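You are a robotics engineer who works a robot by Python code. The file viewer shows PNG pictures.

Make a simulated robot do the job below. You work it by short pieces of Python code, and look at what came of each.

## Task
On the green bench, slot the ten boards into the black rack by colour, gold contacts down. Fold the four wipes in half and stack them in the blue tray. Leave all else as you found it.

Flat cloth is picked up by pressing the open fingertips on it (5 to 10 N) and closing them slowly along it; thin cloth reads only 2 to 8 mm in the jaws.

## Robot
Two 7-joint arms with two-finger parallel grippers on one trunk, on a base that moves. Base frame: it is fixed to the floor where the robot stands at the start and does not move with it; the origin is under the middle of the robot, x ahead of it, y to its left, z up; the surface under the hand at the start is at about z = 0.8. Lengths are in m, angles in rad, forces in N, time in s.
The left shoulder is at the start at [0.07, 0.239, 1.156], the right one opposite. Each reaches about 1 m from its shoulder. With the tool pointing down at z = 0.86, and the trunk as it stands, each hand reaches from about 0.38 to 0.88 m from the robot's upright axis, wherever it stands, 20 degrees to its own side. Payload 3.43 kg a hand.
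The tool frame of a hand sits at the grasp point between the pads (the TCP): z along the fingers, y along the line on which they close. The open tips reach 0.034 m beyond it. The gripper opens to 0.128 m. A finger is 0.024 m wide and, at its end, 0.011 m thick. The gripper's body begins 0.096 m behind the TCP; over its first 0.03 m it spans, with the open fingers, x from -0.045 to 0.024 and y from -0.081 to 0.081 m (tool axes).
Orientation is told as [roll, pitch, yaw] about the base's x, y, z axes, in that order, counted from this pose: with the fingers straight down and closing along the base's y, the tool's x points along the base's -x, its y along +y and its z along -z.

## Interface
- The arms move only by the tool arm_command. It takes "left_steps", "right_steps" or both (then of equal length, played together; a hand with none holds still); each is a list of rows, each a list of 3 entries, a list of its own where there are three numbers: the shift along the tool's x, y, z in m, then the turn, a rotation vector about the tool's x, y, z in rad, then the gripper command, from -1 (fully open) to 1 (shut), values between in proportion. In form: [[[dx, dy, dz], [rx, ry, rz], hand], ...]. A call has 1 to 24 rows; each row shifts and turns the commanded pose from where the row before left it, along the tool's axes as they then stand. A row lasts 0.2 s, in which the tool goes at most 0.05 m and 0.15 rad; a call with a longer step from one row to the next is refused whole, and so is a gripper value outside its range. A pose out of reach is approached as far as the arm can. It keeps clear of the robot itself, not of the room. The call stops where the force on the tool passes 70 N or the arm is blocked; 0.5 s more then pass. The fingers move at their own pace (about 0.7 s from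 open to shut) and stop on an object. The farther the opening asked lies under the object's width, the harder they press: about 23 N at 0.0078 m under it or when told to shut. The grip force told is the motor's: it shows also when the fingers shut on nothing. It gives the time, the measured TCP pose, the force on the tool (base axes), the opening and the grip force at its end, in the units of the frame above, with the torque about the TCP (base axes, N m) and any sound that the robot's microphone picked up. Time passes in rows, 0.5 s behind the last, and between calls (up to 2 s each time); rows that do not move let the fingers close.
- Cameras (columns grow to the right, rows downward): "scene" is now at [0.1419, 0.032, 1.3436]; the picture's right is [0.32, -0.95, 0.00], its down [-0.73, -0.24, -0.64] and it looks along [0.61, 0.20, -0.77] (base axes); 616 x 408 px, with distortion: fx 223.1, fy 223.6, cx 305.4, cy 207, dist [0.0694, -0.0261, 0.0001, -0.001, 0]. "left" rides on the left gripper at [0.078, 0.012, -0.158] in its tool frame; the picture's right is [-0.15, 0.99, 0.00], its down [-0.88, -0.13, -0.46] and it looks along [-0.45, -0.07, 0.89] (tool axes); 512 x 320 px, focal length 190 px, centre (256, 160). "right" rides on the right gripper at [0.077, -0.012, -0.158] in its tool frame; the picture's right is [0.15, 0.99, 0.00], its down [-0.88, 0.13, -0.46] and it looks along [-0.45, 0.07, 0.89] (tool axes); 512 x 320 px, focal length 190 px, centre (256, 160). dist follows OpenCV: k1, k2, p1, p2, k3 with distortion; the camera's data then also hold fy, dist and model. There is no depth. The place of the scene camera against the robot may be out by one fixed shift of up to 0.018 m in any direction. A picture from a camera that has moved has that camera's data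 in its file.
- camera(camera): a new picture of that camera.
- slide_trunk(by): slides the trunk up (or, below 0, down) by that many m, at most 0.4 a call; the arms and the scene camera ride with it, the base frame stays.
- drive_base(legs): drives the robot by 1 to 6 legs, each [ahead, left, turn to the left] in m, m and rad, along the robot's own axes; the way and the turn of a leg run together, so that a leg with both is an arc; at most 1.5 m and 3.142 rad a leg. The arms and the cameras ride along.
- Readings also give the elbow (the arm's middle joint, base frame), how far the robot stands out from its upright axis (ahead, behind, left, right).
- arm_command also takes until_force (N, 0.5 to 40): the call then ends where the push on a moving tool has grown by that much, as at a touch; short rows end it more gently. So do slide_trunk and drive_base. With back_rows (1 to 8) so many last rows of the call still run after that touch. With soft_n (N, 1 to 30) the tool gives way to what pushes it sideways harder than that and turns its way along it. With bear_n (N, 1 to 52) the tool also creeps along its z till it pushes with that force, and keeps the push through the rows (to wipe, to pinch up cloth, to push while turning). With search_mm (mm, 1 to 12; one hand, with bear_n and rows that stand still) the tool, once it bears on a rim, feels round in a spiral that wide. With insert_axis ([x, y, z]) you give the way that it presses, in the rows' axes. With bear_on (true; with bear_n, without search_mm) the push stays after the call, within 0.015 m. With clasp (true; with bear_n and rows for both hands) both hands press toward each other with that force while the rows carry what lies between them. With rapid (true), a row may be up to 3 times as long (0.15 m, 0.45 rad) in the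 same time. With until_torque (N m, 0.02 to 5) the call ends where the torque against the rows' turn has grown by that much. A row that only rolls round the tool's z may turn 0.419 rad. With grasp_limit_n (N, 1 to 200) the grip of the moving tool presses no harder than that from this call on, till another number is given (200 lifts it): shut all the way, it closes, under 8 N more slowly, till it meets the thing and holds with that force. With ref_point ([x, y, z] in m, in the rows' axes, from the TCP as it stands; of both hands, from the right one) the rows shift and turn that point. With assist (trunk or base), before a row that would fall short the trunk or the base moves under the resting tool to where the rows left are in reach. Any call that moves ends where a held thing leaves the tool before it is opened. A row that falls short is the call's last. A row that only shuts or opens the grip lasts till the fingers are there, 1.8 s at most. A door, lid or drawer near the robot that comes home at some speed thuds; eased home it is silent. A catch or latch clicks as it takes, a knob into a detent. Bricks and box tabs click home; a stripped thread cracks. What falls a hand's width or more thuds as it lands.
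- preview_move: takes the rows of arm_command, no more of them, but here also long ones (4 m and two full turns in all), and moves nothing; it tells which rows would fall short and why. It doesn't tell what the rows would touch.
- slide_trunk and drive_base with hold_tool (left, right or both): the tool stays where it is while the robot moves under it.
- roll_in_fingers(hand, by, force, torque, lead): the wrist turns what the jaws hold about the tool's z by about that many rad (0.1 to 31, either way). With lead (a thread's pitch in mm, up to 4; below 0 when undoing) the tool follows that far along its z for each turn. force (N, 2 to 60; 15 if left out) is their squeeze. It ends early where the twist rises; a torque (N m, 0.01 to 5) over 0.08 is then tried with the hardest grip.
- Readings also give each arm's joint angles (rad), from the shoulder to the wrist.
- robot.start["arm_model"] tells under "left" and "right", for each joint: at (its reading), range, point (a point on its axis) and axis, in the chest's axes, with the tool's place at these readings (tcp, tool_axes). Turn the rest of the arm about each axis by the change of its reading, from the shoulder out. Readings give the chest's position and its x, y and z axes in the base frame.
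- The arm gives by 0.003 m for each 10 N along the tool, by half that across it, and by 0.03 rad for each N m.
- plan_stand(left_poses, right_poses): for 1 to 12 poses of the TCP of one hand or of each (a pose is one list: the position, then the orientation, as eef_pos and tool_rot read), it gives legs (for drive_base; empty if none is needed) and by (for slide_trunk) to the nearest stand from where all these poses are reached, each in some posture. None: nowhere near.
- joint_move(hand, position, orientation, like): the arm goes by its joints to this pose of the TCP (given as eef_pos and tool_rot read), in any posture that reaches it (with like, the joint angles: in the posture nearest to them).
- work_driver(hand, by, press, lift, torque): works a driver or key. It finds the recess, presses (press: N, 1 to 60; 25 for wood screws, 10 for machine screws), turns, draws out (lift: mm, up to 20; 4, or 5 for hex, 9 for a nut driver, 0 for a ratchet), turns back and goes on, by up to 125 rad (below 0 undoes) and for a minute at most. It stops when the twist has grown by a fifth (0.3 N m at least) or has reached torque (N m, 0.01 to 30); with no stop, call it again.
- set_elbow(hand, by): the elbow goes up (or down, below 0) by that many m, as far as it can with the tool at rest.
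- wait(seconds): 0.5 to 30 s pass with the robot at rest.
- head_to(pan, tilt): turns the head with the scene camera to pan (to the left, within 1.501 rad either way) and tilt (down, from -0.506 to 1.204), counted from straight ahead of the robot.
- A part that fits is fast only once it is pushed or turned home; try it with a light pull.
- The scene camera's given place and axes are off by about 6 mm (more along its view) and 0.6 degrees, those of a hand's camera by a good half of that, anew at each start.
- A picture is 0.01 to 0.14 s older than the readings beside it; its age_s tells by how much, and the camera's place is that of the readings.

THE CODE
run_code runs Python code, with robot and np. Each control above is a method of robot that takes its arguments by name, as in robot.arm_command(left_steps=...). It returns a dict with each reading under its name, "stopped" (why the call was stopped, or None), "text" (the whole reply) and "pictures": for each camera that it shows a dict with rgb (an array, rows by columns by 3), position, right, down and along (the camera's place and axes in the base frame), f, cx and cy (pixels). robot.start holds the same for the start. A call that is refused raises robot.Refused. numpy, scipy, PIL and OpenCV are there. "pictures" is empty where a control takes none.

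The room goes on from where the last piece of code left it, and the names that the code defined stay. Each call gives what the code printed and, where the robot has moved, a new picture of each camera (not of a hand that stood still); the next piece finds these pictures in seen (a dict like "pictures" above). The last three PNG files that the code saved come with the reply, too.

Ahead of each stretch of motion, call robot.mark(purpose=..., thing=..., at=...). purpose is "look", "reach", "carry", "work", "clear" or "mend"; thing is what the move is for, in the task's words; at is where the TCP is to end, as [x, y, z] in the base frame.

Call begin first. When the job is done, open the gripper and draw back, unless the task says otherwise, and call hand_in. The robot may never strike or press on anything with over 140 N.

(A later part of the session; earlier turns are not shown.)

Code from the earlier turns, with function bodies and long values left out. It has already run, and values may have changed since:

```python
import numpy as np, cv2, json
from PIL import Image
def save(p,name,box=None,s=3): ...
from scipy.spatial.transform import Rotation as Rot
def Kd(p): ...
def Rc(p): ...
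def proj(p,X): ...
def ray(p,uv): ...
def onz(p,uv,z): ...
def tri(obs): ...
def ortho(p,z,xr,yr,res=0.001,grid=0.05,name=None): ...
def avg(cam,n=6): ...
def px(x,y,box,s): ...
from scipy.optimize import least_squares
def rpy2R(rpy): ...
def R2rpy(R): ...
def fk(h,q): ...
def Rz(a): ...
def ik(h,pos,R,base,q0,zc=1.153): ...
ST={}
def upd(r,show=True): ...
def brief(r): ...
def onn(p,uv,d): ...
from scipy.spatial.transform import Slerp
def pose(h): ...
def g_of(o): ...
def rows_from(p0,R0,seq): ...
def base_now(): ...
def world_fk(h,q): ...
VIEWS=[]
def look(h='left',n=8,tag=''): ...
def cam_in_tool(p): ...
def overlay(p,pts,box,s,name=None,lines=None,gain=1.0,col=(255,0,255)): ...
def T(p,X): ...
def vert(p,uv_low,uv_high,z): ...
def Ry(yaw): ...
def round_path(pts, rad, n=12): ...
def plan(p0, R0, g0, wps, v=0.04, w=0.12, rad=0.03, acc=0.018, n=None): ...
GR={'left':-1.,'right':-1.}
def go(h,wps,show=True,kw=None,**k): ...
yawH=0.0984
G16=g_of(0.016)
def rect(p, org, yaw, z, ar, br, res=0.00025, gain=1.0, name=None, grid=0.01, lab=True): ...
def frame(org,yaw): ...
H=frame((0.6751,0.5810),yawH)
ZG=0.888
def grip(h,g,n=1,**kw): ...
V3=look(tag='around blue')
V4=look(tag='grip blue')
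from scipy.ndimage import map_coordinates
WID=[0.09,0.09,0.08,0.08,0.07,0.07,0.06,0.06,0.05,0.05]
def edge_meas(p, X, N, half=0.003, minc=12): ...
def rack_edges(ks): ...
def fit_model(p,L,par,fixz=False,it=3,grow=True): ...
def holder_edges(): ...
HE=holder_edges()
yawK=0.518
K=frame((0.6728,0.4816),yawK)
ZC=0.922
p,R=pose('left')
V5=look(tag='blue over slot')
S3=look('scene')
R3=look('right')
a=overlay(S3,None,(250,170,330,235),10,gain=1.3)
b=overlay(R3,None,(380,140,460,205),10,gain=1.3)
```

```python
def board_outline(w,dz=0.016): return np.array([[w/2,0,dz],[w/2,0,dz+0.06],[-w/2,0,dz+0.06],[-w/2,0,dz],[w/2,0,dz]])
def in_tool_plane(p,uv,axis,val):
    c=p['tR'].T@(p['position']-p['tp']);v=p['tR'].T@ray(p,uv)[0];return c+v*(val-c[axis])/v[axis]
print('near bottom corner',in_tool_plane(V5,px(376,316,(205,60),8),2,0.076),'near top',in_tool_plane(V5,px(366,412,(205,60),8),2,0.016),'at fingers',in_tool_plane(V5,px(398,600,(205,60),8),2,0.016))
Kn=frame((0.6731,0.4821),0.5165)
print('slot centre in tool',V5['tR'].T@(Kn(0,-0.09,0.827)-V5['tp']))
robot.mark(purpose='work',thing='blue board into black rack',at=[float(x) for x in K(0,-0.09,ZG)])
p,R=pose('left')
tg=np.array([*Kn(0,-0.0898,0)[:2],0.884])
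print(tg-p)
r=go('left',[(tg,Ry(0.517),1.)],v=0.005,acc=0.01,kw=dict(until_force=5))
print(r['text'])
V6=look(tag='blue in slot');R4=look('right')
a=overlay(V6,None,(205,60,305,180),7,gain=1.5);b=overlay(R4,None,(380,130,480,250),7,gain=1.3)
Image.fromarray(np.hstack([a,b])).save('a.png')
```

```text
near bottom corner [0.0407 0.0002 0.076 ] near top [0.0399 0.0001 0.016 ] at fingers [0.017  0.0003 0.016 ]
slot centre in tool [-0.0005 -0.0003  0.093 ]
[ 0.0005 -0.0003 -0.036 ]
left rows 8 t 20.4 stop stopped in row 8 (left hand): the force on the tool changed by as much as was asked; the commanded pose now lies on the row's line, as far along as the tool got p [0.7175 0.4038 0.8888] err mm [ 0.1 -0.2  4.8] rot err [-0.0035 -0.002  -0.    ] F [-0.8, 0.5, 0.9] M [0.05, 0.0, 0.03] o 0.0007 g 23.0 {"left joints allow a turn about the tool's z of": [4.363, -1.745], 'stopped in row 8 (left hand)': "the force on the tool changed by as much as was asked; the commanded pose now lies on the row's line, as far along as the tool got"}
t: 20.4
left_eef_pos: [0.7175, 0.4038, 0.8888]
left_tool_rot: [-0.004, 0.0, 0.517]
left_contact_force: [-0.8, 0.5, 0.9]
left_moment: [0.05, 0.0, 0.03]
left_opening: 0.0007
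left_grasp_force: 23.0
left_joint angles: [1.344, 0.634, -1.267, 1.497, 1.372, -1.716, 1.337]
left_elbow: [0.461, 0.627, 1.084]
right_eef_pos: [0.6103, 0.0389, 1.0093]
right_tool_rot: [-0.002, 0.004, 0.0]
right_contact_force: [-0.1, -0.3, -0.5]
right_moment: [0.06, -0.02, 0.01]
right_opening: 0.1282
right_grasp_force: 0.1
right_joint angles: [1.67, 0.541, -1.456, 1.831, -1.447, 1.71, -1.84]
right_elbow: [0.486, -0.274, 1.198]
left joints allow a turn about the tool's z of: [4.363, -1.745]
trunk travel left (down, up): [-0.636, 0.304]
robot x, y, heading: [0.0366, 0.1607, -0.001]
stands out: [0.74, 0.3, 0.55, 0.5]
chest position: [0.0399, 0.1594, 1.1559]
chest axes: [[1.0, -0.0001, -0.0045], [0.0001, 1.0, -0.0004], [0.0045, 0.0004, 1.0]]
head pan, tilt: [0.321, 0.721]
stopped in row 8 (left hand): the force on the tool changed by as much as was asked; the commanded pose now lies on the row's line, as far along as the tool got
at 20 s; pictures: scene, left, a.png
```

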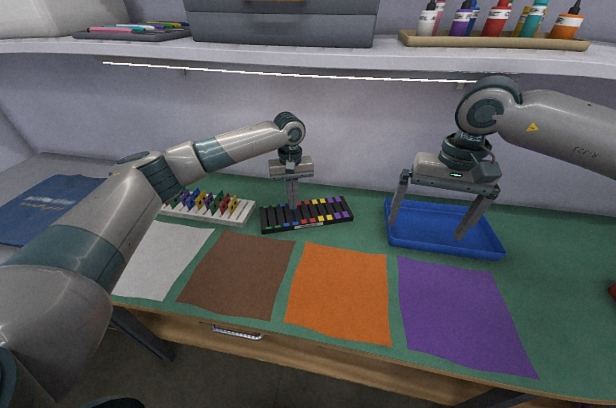

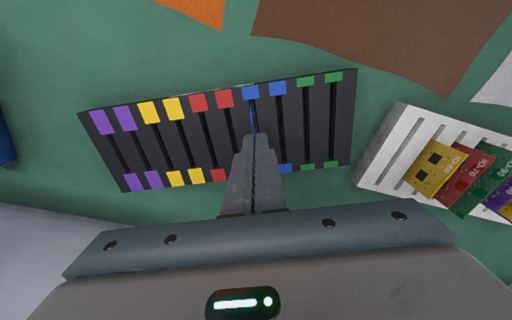

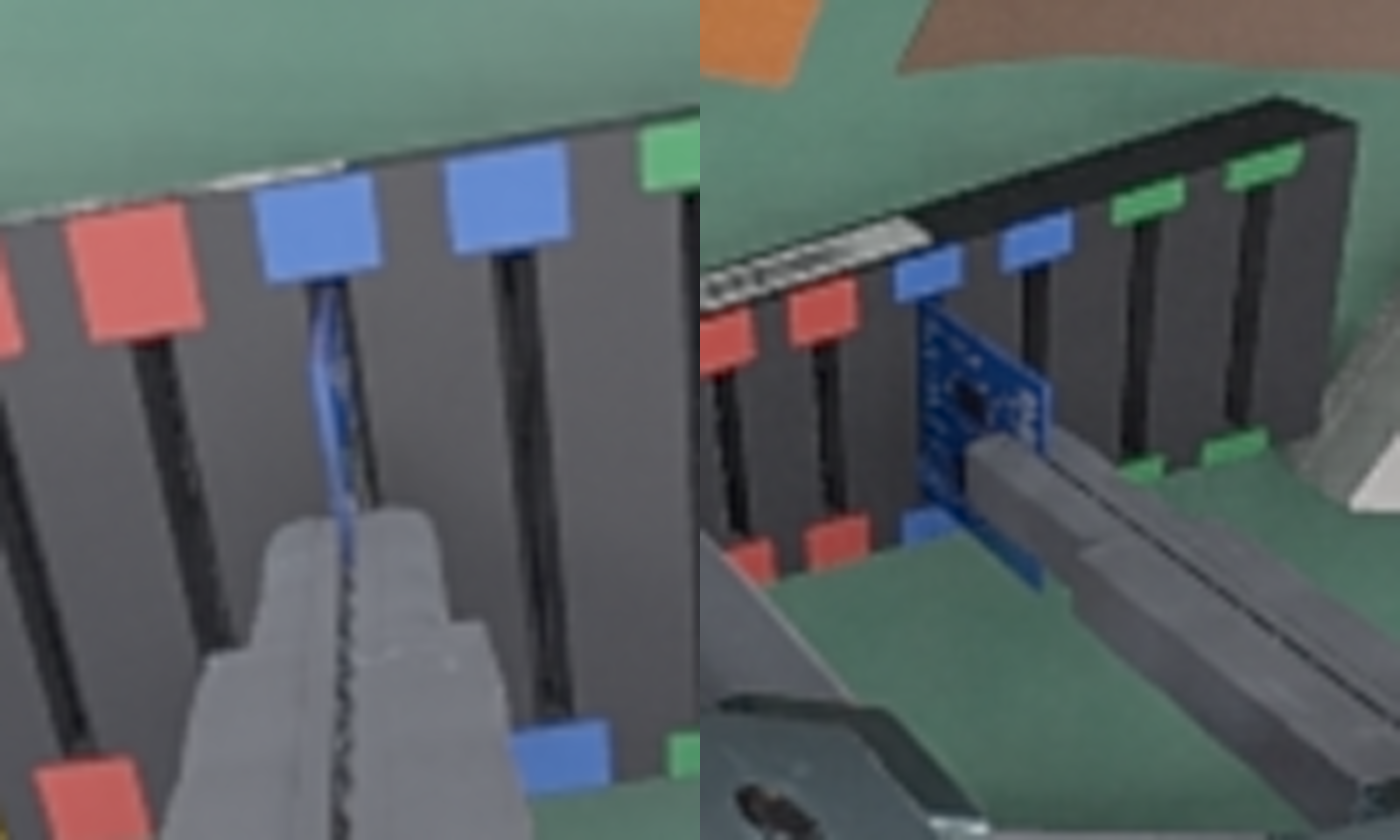

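```python
robot.mark(purpose='work',thing='press blue board home',at=ST['left_eef_pos'])
r=upd(robot.arm_command(left_steps=[[[0,0,0],[0,0,0],1.0]]*4,bear_n=15,bear_on=True))
V7=look(tag='pressed');R5=look('right')
a=overlay(V7,None,(205,60,305,180),7,gain=1.5);b=overlay(R5,None,(380,130,480,250),7,gain=1.3)
Image.fromarray(np.hstack([a,b])).save('a.png')
```

```text
t=21.4 stop=None
  left p=[0.7175, 0.4034, 0.8884] r=[-0.004, -0.004, 0.518] F=[-2.7, 1.7, 15.9] M=[0.03, 0.02, 0.04] o=0.0007 g=22.8
  right p=[0.6095, 0.0384, 1.0097] r=[-0.002, 0.002, 0.0] F=[-0.2, -0.2, -0.3] M=[0.03, -0.04, 0.01] o=0.1282 g=0.0
  left_mean force: [-1.62, 1.17, 10.3]
  left_still pressing with: 15
  right_mean force: [-0.12, -0.28, -0.46]
  left joints allow a turn about the tool's z of: [4.363, -1.745]
at 21 s; pictures: scene, a.png
```

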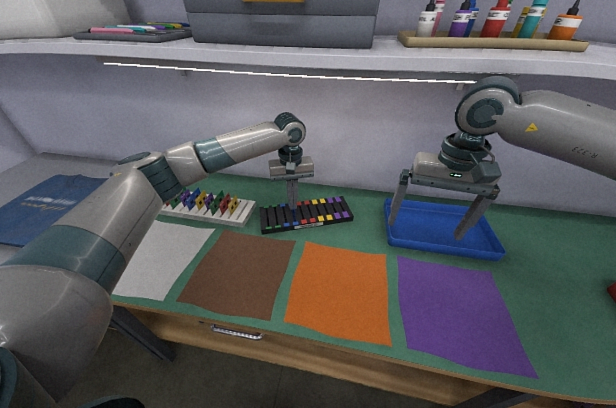

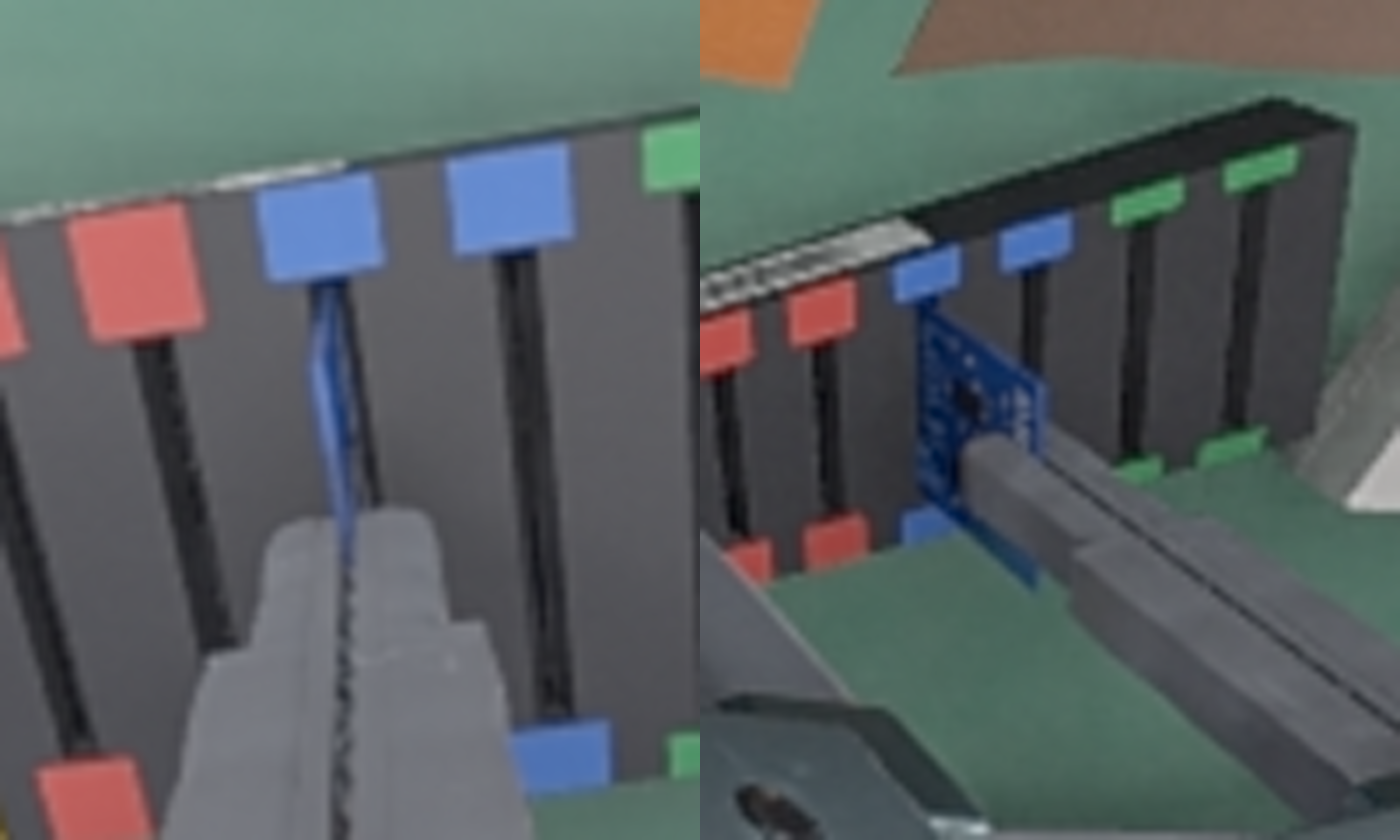

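```python
r=upd(robot.arm_command(left_steps=[[[0,0,0],[0,0,0],1.0]]*4,bear_n=28))
print(r['text'][-400:])
V8=look(tag='pressed2');R6=look('right')
a=overlay(V8,None,(205,60,305,180),7,gain=1.5);b=overlay(R6,None,(380,130,480,250),7,gain=1.3)
Image.fromarray(np.hstack([a,b])).save('a.png')
```

```text
t=22.4 stop=None
  left p=[0.718, 0.403, 0.8869] r=[-0.002, -0.004, 0.518] F=[-3.4, 2.2, 25.0] M=[0.19, 0.19, 0.04] o=0.0007 g=22.8
  right p=[0.6091, 0.0382, 1.0098] r=[-0.002, 0.002, 0.0] F=[-0.3, -0.4, -0.5] M=[0.07, -0.06, 0.0] o=0.1282 g=0.1
  left_mean force: [-3.02, 2.28, 22.82]
  right_mean force: [-0.11, -0.33, -0.53]
  left joints allow a turn about the tool's z of: [4.363, -1.745]
 -1.449, 1.709, -1.843]
right_elbow: [0.486, -0.273, 1.197]
left joints allow a turn about the tool's z of: [4.363, -1.745]
trunk travel left (down, up): [-0.636, 0.304]
robot x, y, heading: [0.0366, 0.1607, -0.001]
stands out: [0.74, 0.3, 0.55, 0.5]
chest position: [0.0369, 0.1587, 1.1561]
chest axes: [[1.0, 0.0, -0.0019], [0.0, 1.0, 0.0003], [0.0019, -0.0003, 1.0]]
head pan, tilt: [0.321, 0.721]
at 22 s; pictures: scene, a.png
```

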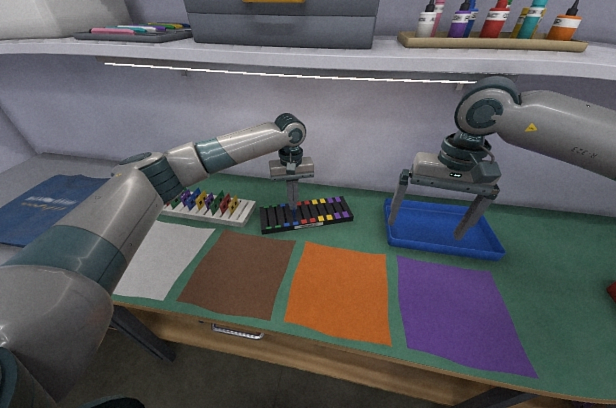

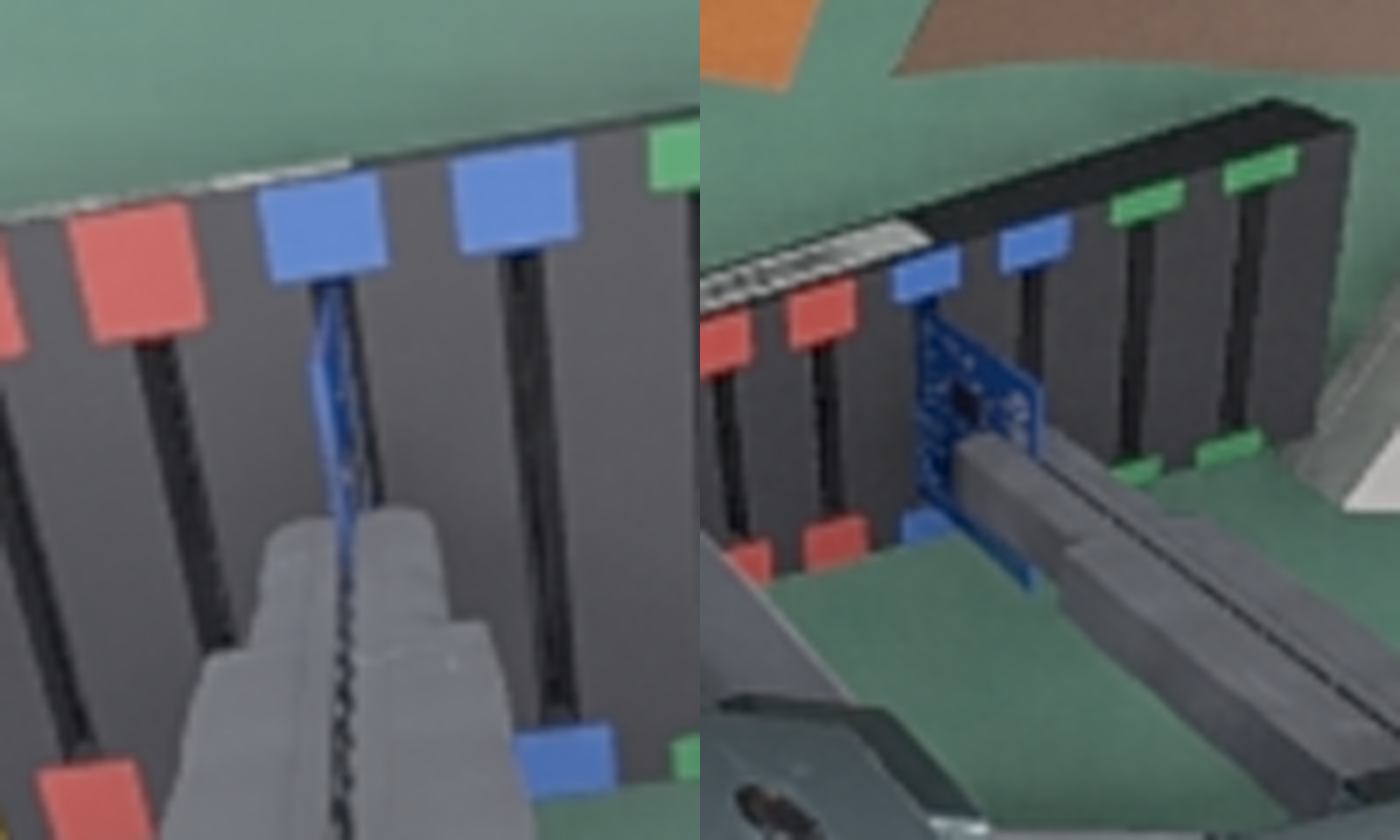

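```python
def shift(pa,pb,box):
    ga=cv2.resize(pa['flt'].mean(2),None,fx=1,fy=1);gb=pb['flt'].mean(2)
    ys,xs=np.mgrid[box[1]:box[3],box[0]:box[2]]
    def f(d): return np.concatenate([(map_coordinates(pb['flt'][...,c],[ys+d[1],xs+d[0]],order=3)-pa['flt'][ys,xs,c]).ravel() for c in range(3)])
    return least_squares(f,[0.01,0.01],diff_step=None).x
for nm,box in [('tags',(390,158,440,174)),('board face',(413,182,421,191)),('board corner',(423,181,432,190)),('board far corner',(420,207,430,217)),('finger step',(432,205,442,215))]:
    print(nm,shift(R4,R5,box),shift(R4,R6,box))
print('px per mm down',proj(R4,K(-0.04,-0.09,0.871))-proj(R4,K(-0.04,-0.09,0.872)))
Image.fromarray(np.hstack([overlay(v,None,(402,165,442,220),13,gain=1.5) for v in (R4,R5,R6)])).save('a.png')
Image.fromarray(np.hstack([overlay(v,None,(238,92,268,152),15,gain=1.5) for v in (V6,V7,V8)])).save('b.png')
```

```text
tags [-0.1255  0.0913] [-0.1988  0.211 ]
board face [-0.5382 -0.0129] [-0.7507  0.1315]
board corner [-0.746  -0.0204] [-1.0268  0.3174]
board far corner [-0.695  -0.2819] [-1.6477 -0.6069]
finger step [-0.7458 -0.1304] [-2.0087 -0.3788]
px per mm down [[-0.4426 -0.3012]]
at 22 s; pictures: a.png, b.png
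```

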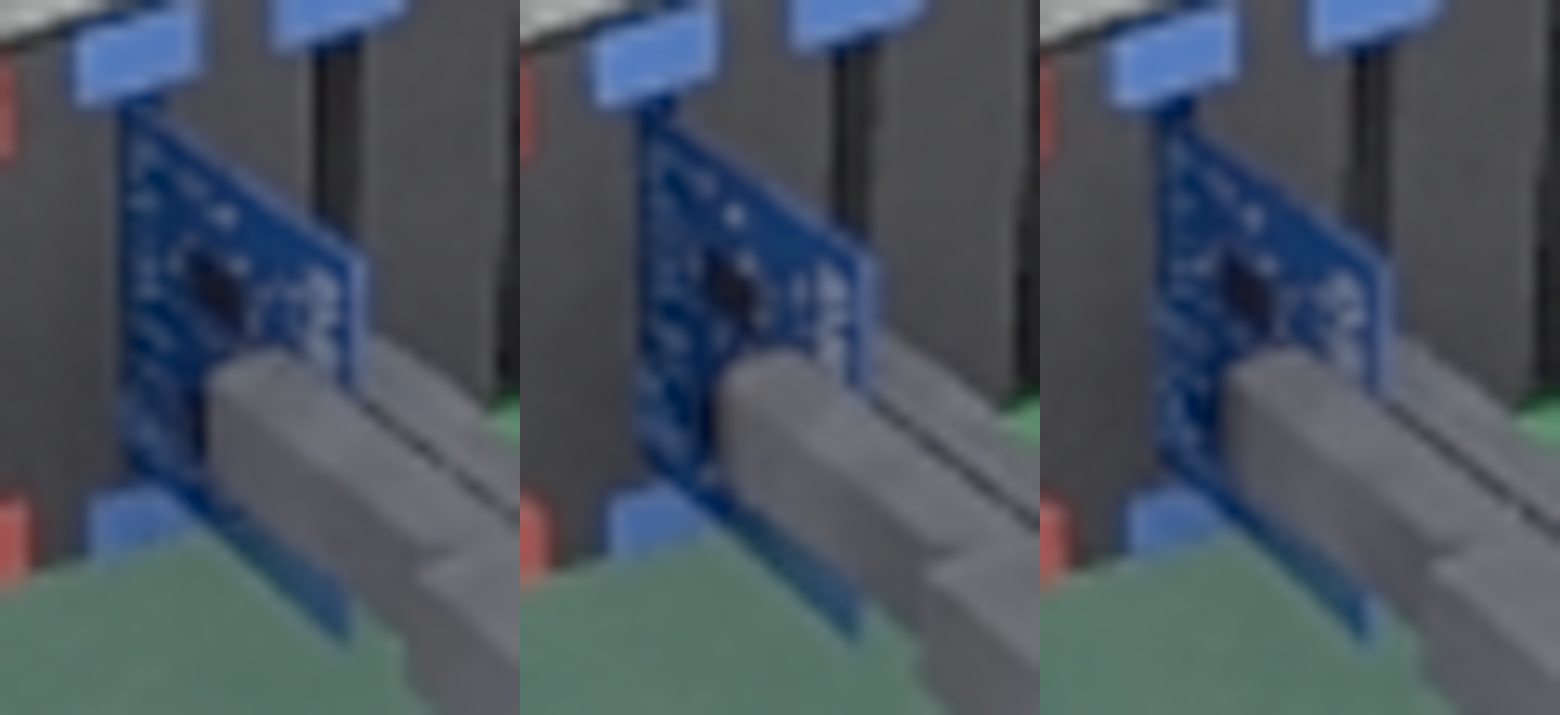

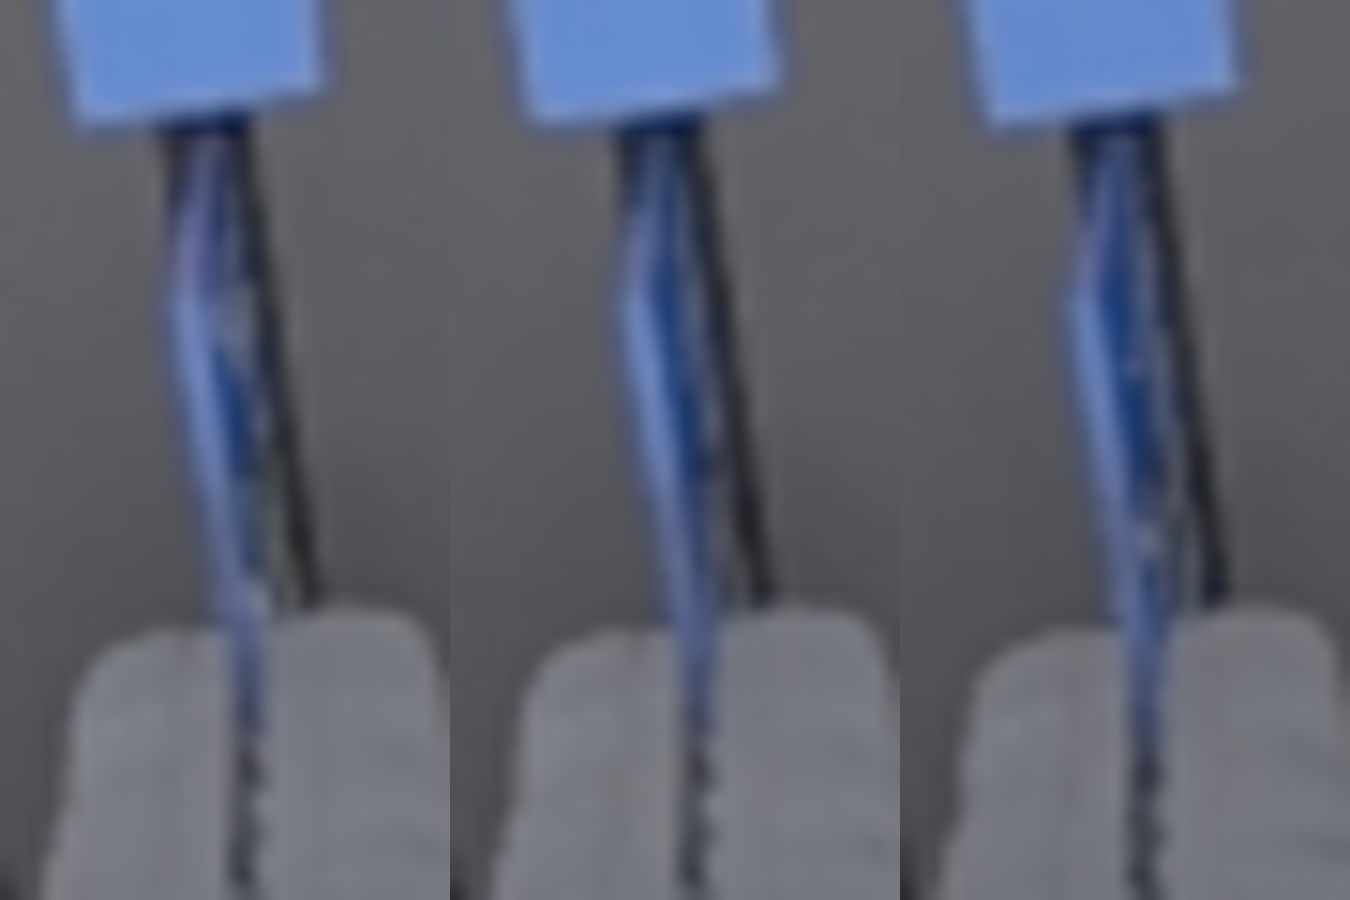

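```python
print('holder',fit_model(V5,HE,[0.6753,0.5803,0.096,0.8285,0]),'rack',fit_model(V8,rack_edges(range(10)),[0.6731,0.4821,0.517,0.827,0]))
def plan(p0,R0,g0,wps,v=0.04,w=0.12,rad=0.03,acc=0.018,n=None,lat=0.012):
    pts=[p0]+[x[0] for x in wps];Rs=[R0]+[x[1] for x in wps];gs=[g0]+[x[2] for x in wps]
    vs=[x[3] if len(x)>3 else v for x in wps]
    P,u=round_path(pts,rad,24); sl=Slerp(np.arange(len(pts)),Rot.from_matrix(np.array(Rs)));RR=sl(u)
    D=np.diff(P,axis=0);dp=np.linalg.norm(D,axis=1);da=(RR[:-1].inv()*RR[1:]).magnitude()
    ds=np.maximum(np.maximum(dp,da*v/w),1e-7)
    vm=np.array([vs[min(int(x),len(vs)-1)] for x in u],float); vm[0]=vm[-1]=min(0.004,min(vs))
    Tn=D/(dp[:,None]+1e-12);S=np.r_[0,np.cumsum(dp)]
    for i in range(4,len(u)-5):
        if S[i+4]-S[i-4]>1e-4:
            kap=np.linalg.norm(Tn[i+3]-Tn[i-4])/(S[i+4]-S[i-4]); vm[i]=min(vm[i],max(0.005,np.sqrt(lat/(kap+1e-9))))
    for i in range(1,len(u)): vm[i]=min(vm[i],np.sqrt(vm[i-1]**2+2*acc*ds[i-1]))
    for i in range(len(u)-2,-1,-1): vm[i]=min(vm[i],np.sqrt(vm[i+1]**2+2*acc*ds[i]))
    t=np.r_[0,np.cumsum(ds/(0.5*(vm[1:]+vm[:-1])))]
    N=max(1,int(np.ceil(t[-1])))
    if n: N=max(N,n)
    ui=np.interp(np.linspace(0,t[-1],N+1)[1:],t,u)
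    return [(np.array([np.interp(x,u,P[:,k]) for k in range(3)]),sl(min(x,len(pts)-1)).as_matrix(),float(np.interp(x,np.arange(len(pts)),gs))) for x in ui]
yawH=0.0962; H=frame((0.6753,0.5805),yawH)
yawK=0.517; K=frame((0.6731,0.4822),yawK)
COL=['blue','yellow','red','green','purple','yellow','blue','purple','green','red']
WC=dict(green=.09,blue=.08,red=.07,yellow=.06,purple=.05)
inH=set(range(1,10)); inK={3}
robot.mark(purpose='clear',thing='blue board',at=[float(x) for x in K(0,-0.09,0.92)])
r=upd(robot.arm_command(left_steps=[[[0,0,-0.0035],[0,0,0],1.0],[[0,0,-0.0035],[0,0,0],1.0],[[0,0,0],[0,0,0],G16]]));GR['left']=G16
```

```text
holder (array([0.6759, 0.578 , 0.0963, 0.8296, 0.0002]), 227, 0.13508465677642836) rack (array([0.6734, 0.4821, 0.5168, 0.827 , 0.0007]), 358, 0.13600965384033176)
t=24.2 stop=None
  left p=[0.7174, 0.4038, 0.8809] r=[0.002, -0.002, 0.518] F=[-0.1, 0.3, -0.2] M=[-0.07, -0.02, -0.01] o=0.0155 g=0.1
  right p=[0.6102, 0.0388, 1.0098] r=[-0.002, 0.004, 0.0] F=[-0.6, -0.9, -0.5] M=[0.16, -0.1, 0.0] o=0.1282 g=0.1
  left joints allow a turn about the tool's z of: [4.363, -1.745]
at 24 s; pictures: scene, left
```

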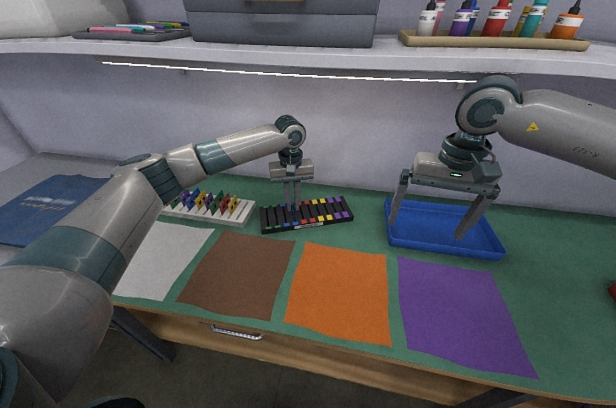

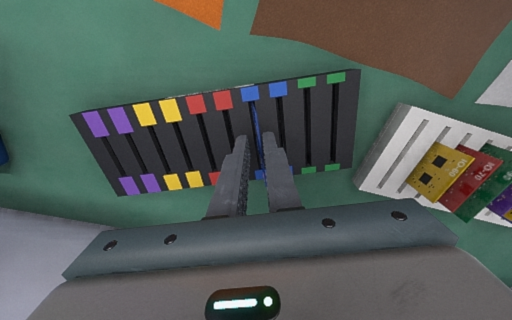

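```python
ZE=0.924; ZG=0.8885
def holder_edges_near(i):
    b=0.03*i; return HE[np.abs(HE[:,1]-b)<0.16]
HP=np.array([0.6753,0.5803,yawH,0.8275,0.0002]); KP=np.array([0.6731,0.4821,yawK,0.827,0.0006])
def reach_board(i):
    p,R=pose('left'); tg=H(0,0.03*i,ZG)
    robot.mark(purpose='reach',thing=COL[i]+' board',at=[float(x) for x in tg])
    r=go('left',[([p[0],p[1],ZE+0.004],R,G16,0.025),(H(0,0.03*i,ZE+0.004),Ry(yawH),G16,0.047),(tg,Ry(yawH),G16,0.015)],rad=0.014,w=0.14)
    v=look(tag='around %d'%i,n=5)
    par,n,e=fit_model(v,holder_edges_near(i),HP,fixz=True)
    c=frame(par[:2],par[2])(0,0.03*i,0.8275); d=v['tR'].T@(c-v['tp'])
    print('holder',par,n,e,'slot in tool mm',(d*1000).round(1),'dyaw',round(par[2]-ST['left_tool_rot'][2],4))
    return v,par,d
v,par,d=reach_board(4)
w=WC['purple']
_=overlay(v,None,(195,60,315,180),8,'a.png',gain=1.3,lines=[T(v,board_outline(w))])
```

```text
left rows 14 t 27.9 stop None p [0.6634 0.7004 0.887 ] err mm [-0.4  0.5 -1.5] rot err [-0.0022  0.0018  0.0038] F [0.3, -0.2, 0.1] M [0.02, 0.05, 0.01] o 0.0155 g 0.0 {"left joints allow a turn about the tool's z of": [3.316, -2.618]}
holder [0.6753 0.5804 0.0961 0.8275 0.0001] 263 0.20464538191135623 slot in tool mm [-0.4 -0.4 59.5] dyaw -0.0039
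at 28 s; pictures: scene, left, a.png
```

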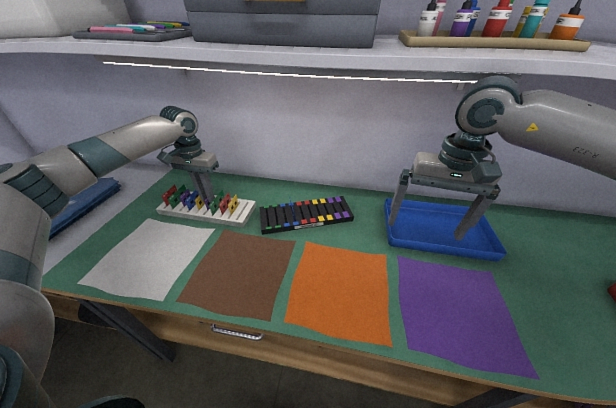

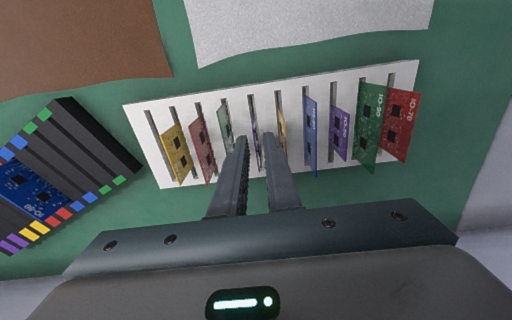

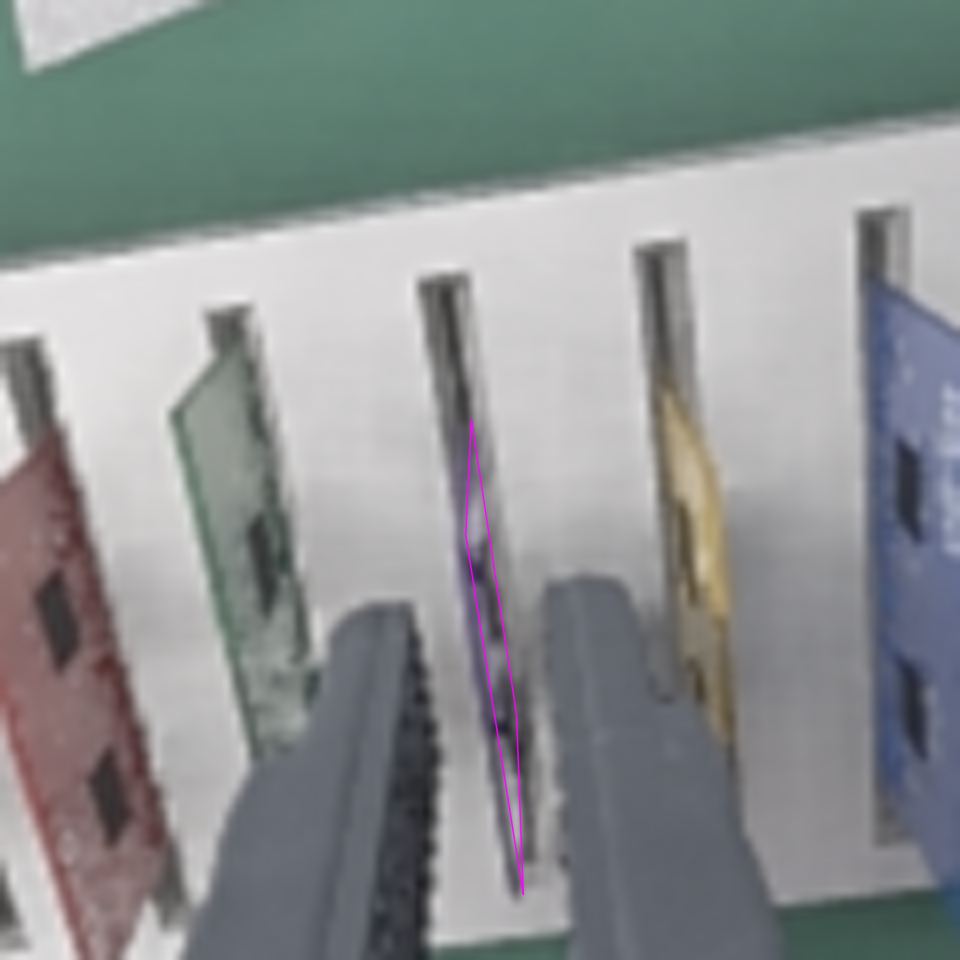

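```python
ZC=0.921; ZHOV=0.912
def seg_dist(a0,a1,b0,b1):
    t=np.linspace(0,1,12)[:,None];A=a0+(a1-a0)*t
    d=b1-b0;s=np.clip(((A-b0)@d)/(d@d),0,1)[:,None]
    return np.linalg.norm(A-(b0+s*d),axis=1).min()
def obstacles(skip):
    O=[(H(-WC[COL[j]]/2,0.03*j,0)[:2],H(WC[COL[j]]/2,0.03*j,0)[:2]) for j in inH if j!=skip]
    O+=[(K(-WID[k]/2,-0.03*k,0)[:2],K(WID[k]/2,-0.03*k,0)[:2]) for k in inK]
    return O
def dense(p0,R0,seq,tau):
    P=np.array([p0]+[s[0] for s in seq]+[seq[-1][0]]*3);Y=np.array([R2rpy(R0)[2]]+[R2rpy(s[1])[2] for s in seq]+[R2rpy(seq[-1][1])[2]]*3)
    X=np.c_[P,Y];t=np.arange(0,len(X)-1,0.1);X=np.stack([np.interp(t,np.arange(len(X)),X[:,k]) for k in range(4)],1)
    if tau:
        a=0.02/(tau+0.02)
        for i in range(1,len(X)): X[i]=X[i-1]+a*(X[i]-X[i-1])
    return X
def clearance(p0,R0,seq,w,skip):
    O=obstacles(skip);out=[]
    for tau in(0,0.2):
        X=dense(p0,R0,seq,tau);m=1
        for x in X[::2]:
            e=np.array([np.cos(x[3]),np.sin(x[3])])*w/2
            for o_ in O: m=min(m,seg_dist(x[:2]-e,x[:2]+e,*o_))
        # side shift while still in the slot
        low=(X[:,2]<p0[2]+0.016)
        out+=[m,np.linalg.norm(X[low,:2]-p0[:2],axis=1).max()]
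    return np.array(out)
def carry_plan(i,k,p0,R0,mg=0.026):
    w=WC[COL[i]];RH=R0;RK=Ry(yawK)
    wps=[([p0[0],p0[1],ZC+0.003],RH,1.,0.02)];rad=[0,0.012]
    right=[j for j in inH if j<i];left=[j for j in inK if j<k]
    Rm=lambda f:Ry(yawH+f*(yawK-yawH))
    if right:
        off=w/2+max(WC[COL[j]] for j in right)/2+mg
        wps.append((H(-off,0.03*i,ZC+0.002),RH,1.));rad.append(0.04)
        if not left or min(left)>1:
            wps.append((H(-off,0.03*min(right)-0.025,ZC),Rm(0.35),1.));rad.append(0.05)
    if left:
        off=w/2+max(WID[j] for j in left)/2+mg
        wps.append((K(-off,-0.03*min(left)+0.025,ZC),Rm(0.85),1.));rad.append(0.05)
        b=max(-0.03*k,-0.03*max(left)-0.035)
        wps.append((K(-off,b,ZC),RK,1.));rad.append(0.04)
    wps.append((K(0,-0.03*k,ZHOV),RK,1.,0.035));rad.append(0)
    return wps,rad
p0,R0=pose('left')
wps,rad=carry_plan(4,9,p0,R0)
seq=plan(p0,R0,1.,wps,v=0.045,rad=rad)
print(len(seq),clearance(p0,R0,seq,0.05,4))
def draw_plan(p0,R0,seq,w,skip,name):
    im=np.full((700,1500,3),255,np.uint8)
    f=lambda x:(int((0.95-x[1])*2000),int((0.87-x[0])*2000))
    for a,b in obstacles(skip): cv2.line(im,f(a),f(b),(0,0,0),3)
    for x in dense(p0,R0,seq,0.2)[::5]:
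        e=np.array([np.cos(x[3]),np.sin(x[3])])*w/2; cv2.line(im,f(x[:2]-e),f(x[:2]+e),(255,0,0),1)
    Image.fromarray(im).save(name)
draw_plan(p0,R0,seq,0.05,4,'a.png')
print(robot.preview_move(left_steps=rows_from(p0,R0,seq)[:24])['text'])
```

```text
21 [0.0234 0.0001 0.0177 0.0002]
every row is in reach
at 28 s; pictures: scene, a.png
```

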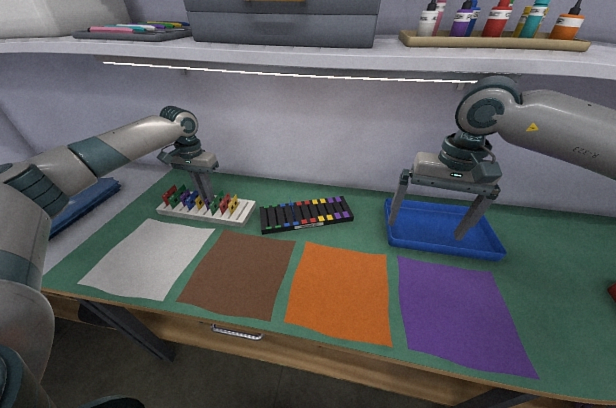

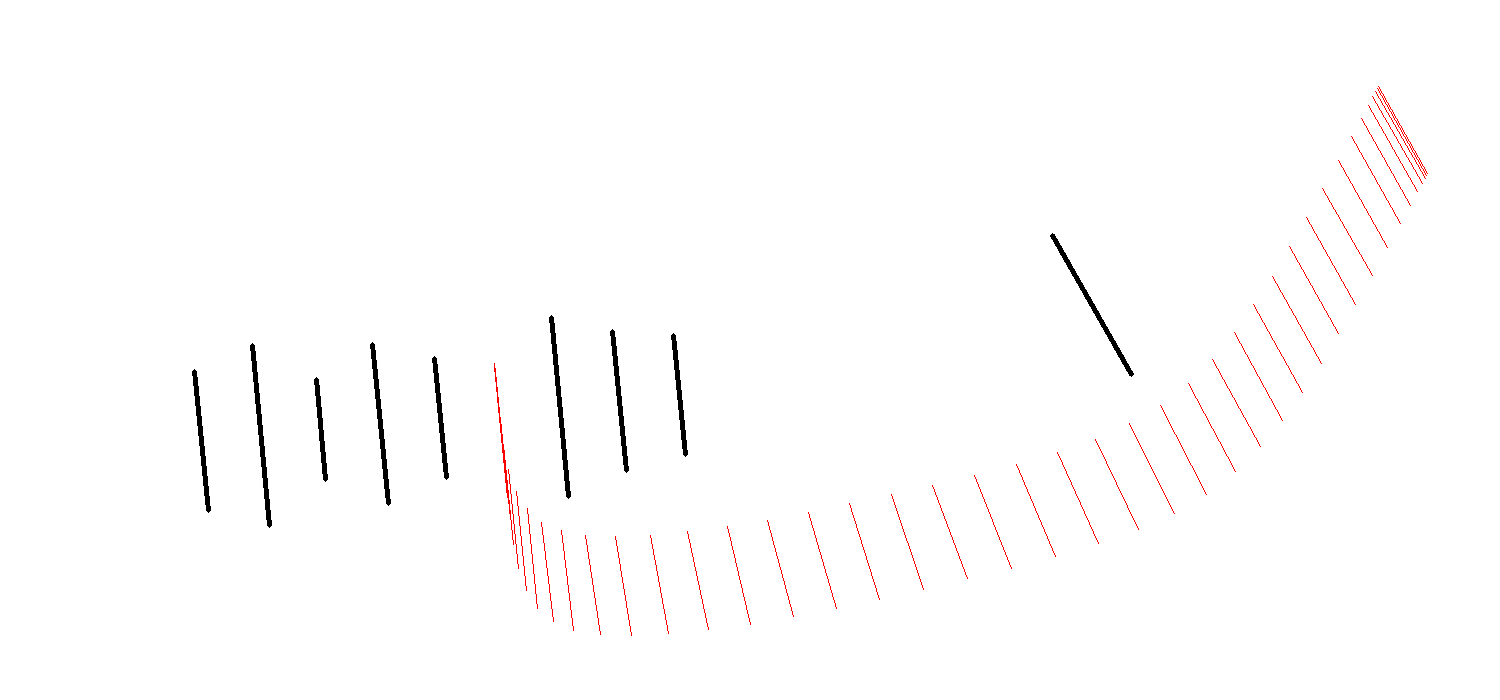

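```python
INFO={}
def hover_check(i,k,name='a.png'):
    v=look(tag='hover %d'%k,n=6)
    ks=[j for j in range(10) if abs(j-k)<=5]
    par,n,e=fit_model(v,rack_edges(ks),KP,fixz=True)
    Kn=frame(par[:2],par[2]);c=Kn(0,-0.03*k,0.827);d=v['tR'].T@(c-v['tp'])
    print('rack',par,n,round(e,2),'slot in tool mm',(d*1000).round(1),'dyaw',round(par[2]-ST['left_tool_rot'][2],4))
    out=board_outline(WC[COL[i]],INFO['zg']-0.8725)+np.array([INFO['dx'],0,0])
    a=overlay(v,None,(225,70,285,150),10,gain=1.5);b=overlay(v,None,(225,70,285,150),10,gain=1.5,lines=[T(v,out[:3])])
    Image.fromarray(np.hstack([a,b])).save(name)
    INFO.update(par=par,v=v)
    return v,par,d
def pick_carry(i,k,par):
    r=grip('left',1.0)
    p0,R0=pose('left')
    c=frame(par[:2],par[2])(0,0.03*i,0.8275); d=R0.T@(c-p0)
    INFO.update(zg=p0[2],dx=d[0]+0.0002,i=i,k=k)
    if r['stopped'] or not(0.0003<r['left_opening']<0.003): print('grip odd'); return False
    wps,rad=carry_plan(i,k,p0,R0)
    seq=plan(p0,R0,1.,wps,v=0.045,rad=rad); cl=clearance(p0,R0,seq,WC[COL[i]],i); print('clear',cl)
    if min(cl[0],cl[2])<0.012: print('too tight'); return False
    robot.mark(purpose='carry',thing=COL[i]+' board',at=[float(x) for x in K(0,-0.03*k,ZG)])
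    r=go('left',wps,v=0.045,rad=rad); inH.discard(i)
    return not r['stopped']
if pick_carry(4,9,par): v,par,d=hover_check(4,9)
Rr=look('right',4); _=overlay(Rr,None,(290,120,512,250),6,'b.png')
```

```text
left grip 28.5 None [0.6641, 0.7, 0.8877] [-0.002, 0.003, 0.1] F [0.3, -0.1, 0.1] M [0.03, 0.06, 0.0] o 0.0007 g 23.1 {'left_mean force': [0.36, -0.33, 0.3], 'right_mean force': [-0.27, -1.03, -0.48]}
clear [0.0234 0.0001 0.0177 0.0003]
left rows 21 t 33.3 stop None p [0.805  0.2457 0.9127] err mm [-1.6 -1.8  0.7] rot err [ 0.0036 -0.0003 -0.002 ] F [0.1, 0.0, 0.0] M [-0.01, 0.01, 0.0] o 0.0007 g 23.0 {"left joints allow a turn about the tool's z of": [4.189, -1.745]}
rack [0.6739 0.4828 0.5157 0.827  0.0007] 264 0.2 slot in tool mm [-2.7  0.6 85.7] dyaw 0.0007
at 33 s; pictures: scene, left, a.png, b.png
```

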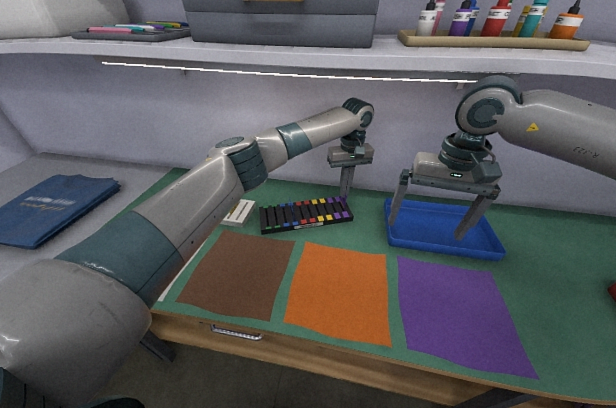

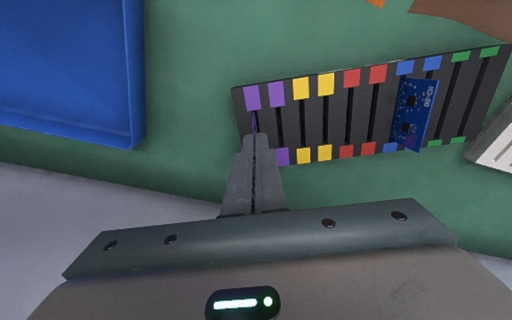

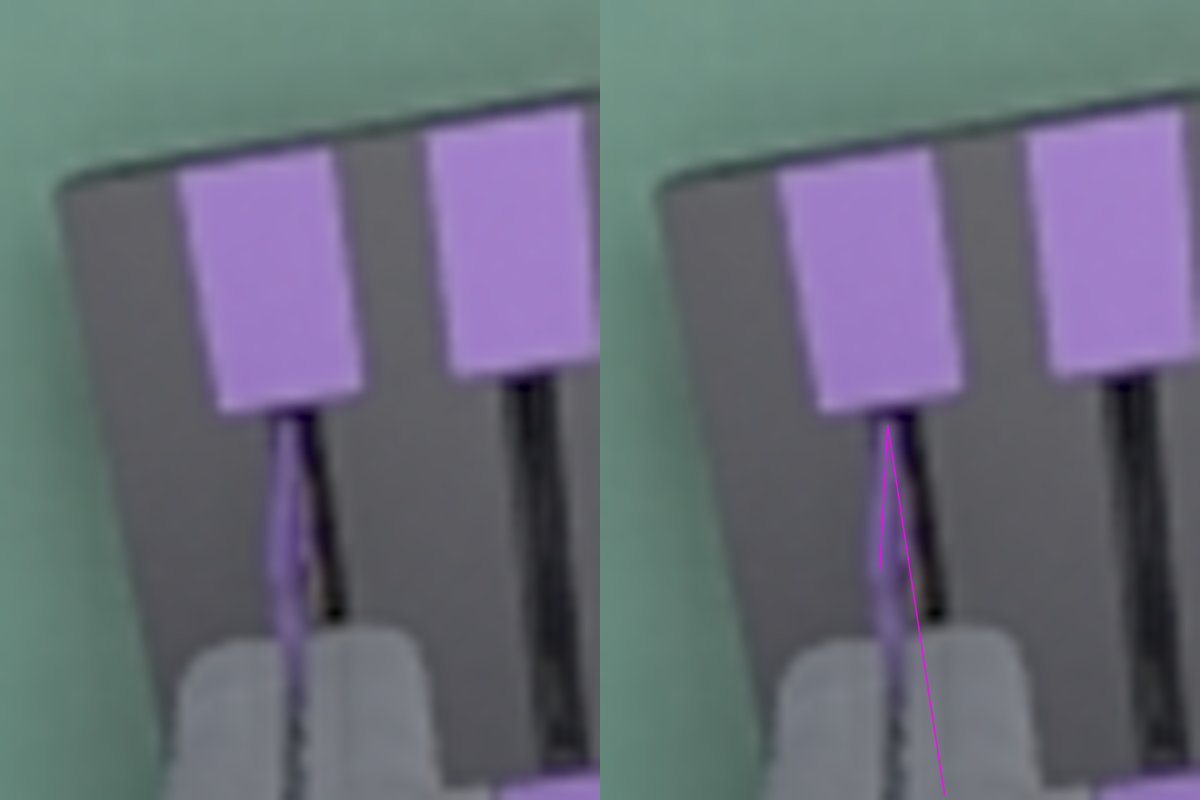

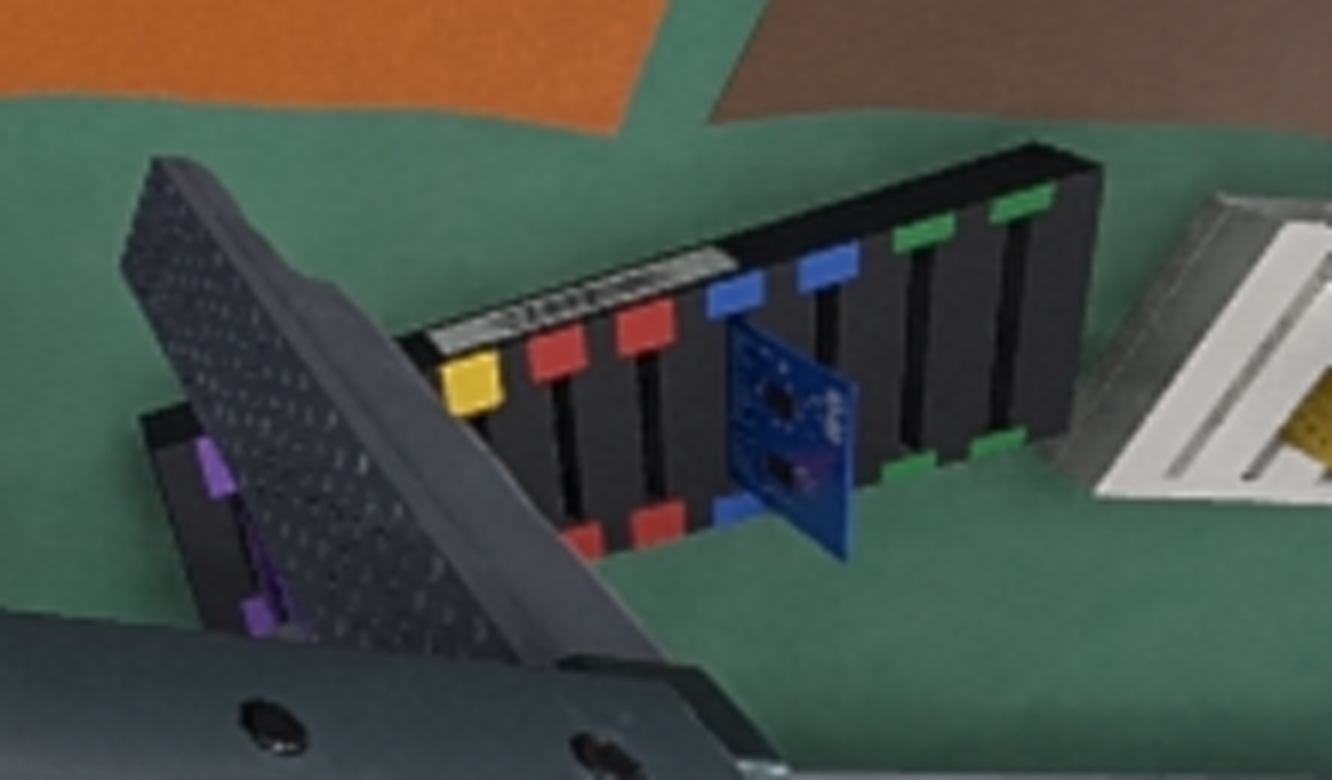

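```python
def insert(i,k):
    par=INFO['par'];Kn=frame(par[:2],par[2]);p,R=pose('left')
    Rt=Ry(par[2]); 
    if Rot.from_matrix(R@Rt.T).magnitude()<0.006: Rt=R
    off=Rt@np.array([INFO['dx'],-0.0001,0.072]); c=Kn(0,-0.03*k,0)-off
    robot.mark(purpose='work',thing=COL[i]+' board into black rack',at=[float(c[0]),float(c[1]),float(INFO['zg'])])
    r=go('left',[([c[0],c[1],p[2]-0.005],Rt,1.),([c[0],c[1],INFO['zg']-0.005],Rt,1.)],v=0.005,acc=0.01,rad=0.002,kw=dict(until_force=5),show=False)
    p,R=pose('left');dz=p[2]-INFO['zg']
    print('insert t',r['t'],(r['stopped'] or 'no stop')[:40],'p',p,'dz mm',round(dz*1000,1),'F',r['left_contact_force'],'M',r['left_moment'],[k_ for k_ in r if 'sound' in k_ or 'heard' in k_])
    if not(-0.003<dz<0.0018) or not r['stopped']: print('not seated as expected'); return False
    robot.mark(purpose='clear',thing=COL[i]+' board',at=[float(p[0]),float(p[1]),ZE])
    r=grip('left',G16); inK.add(k)
    return True
if insert(4,9):
    v=look(tag='released 9',n=4); a=overlay(v,None,(195,60,315,180),6,gain=1.3)
    v,par,d=reach_board(7)
    b=overlay(v,None,(195,60,315,180),6,gain=1.3,lines=[T(v,board_outline(0.05))]); Image.fromarray(np.hstack([a,b])).save('a.png')
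```

```text
insert t 35.4 stopped in row 7 (left hand): the force  p [0.8082 0.2481 0.8876] dz mm -0.1 F [-0.5, -0.2, 0.6] M [0.02, 0.01, 0.02] []
left grip 36.9 None [0.8072, 0.2493, 0.8874] [0.003, 0.0, 0.515] F [0.3, -0.6, 0.4] M [0.12, 0.07, 0.0] o 0.0155 g 0.0 {'left_mean force': [-0.05, -0.17, 0.2], 'right_mean force': [-0.84, -0.66, -0.67]}
left rows 19 t 42.0 stop None p [0.6562 0.7898 0.8864] err mm [ 1.1  0.3 -2.1] rot err [-0.002  -0.0002  0.0028] F [0.1, -0.5, 0.0] M [0.09, 0.01, 0.0] o 0.0155 g 0.1 {"left joints allow a turn about the tool's z of": [3.142, -2.793]}
holder [0.6748 0.5803 0.0961 0.8275 0.0001] 207 0.2182581986408582 slot in tool mm [ 1.6 -0.2 58.9] dyaw -0.0029
at 42 s; pictures: scene, left, a.png
```

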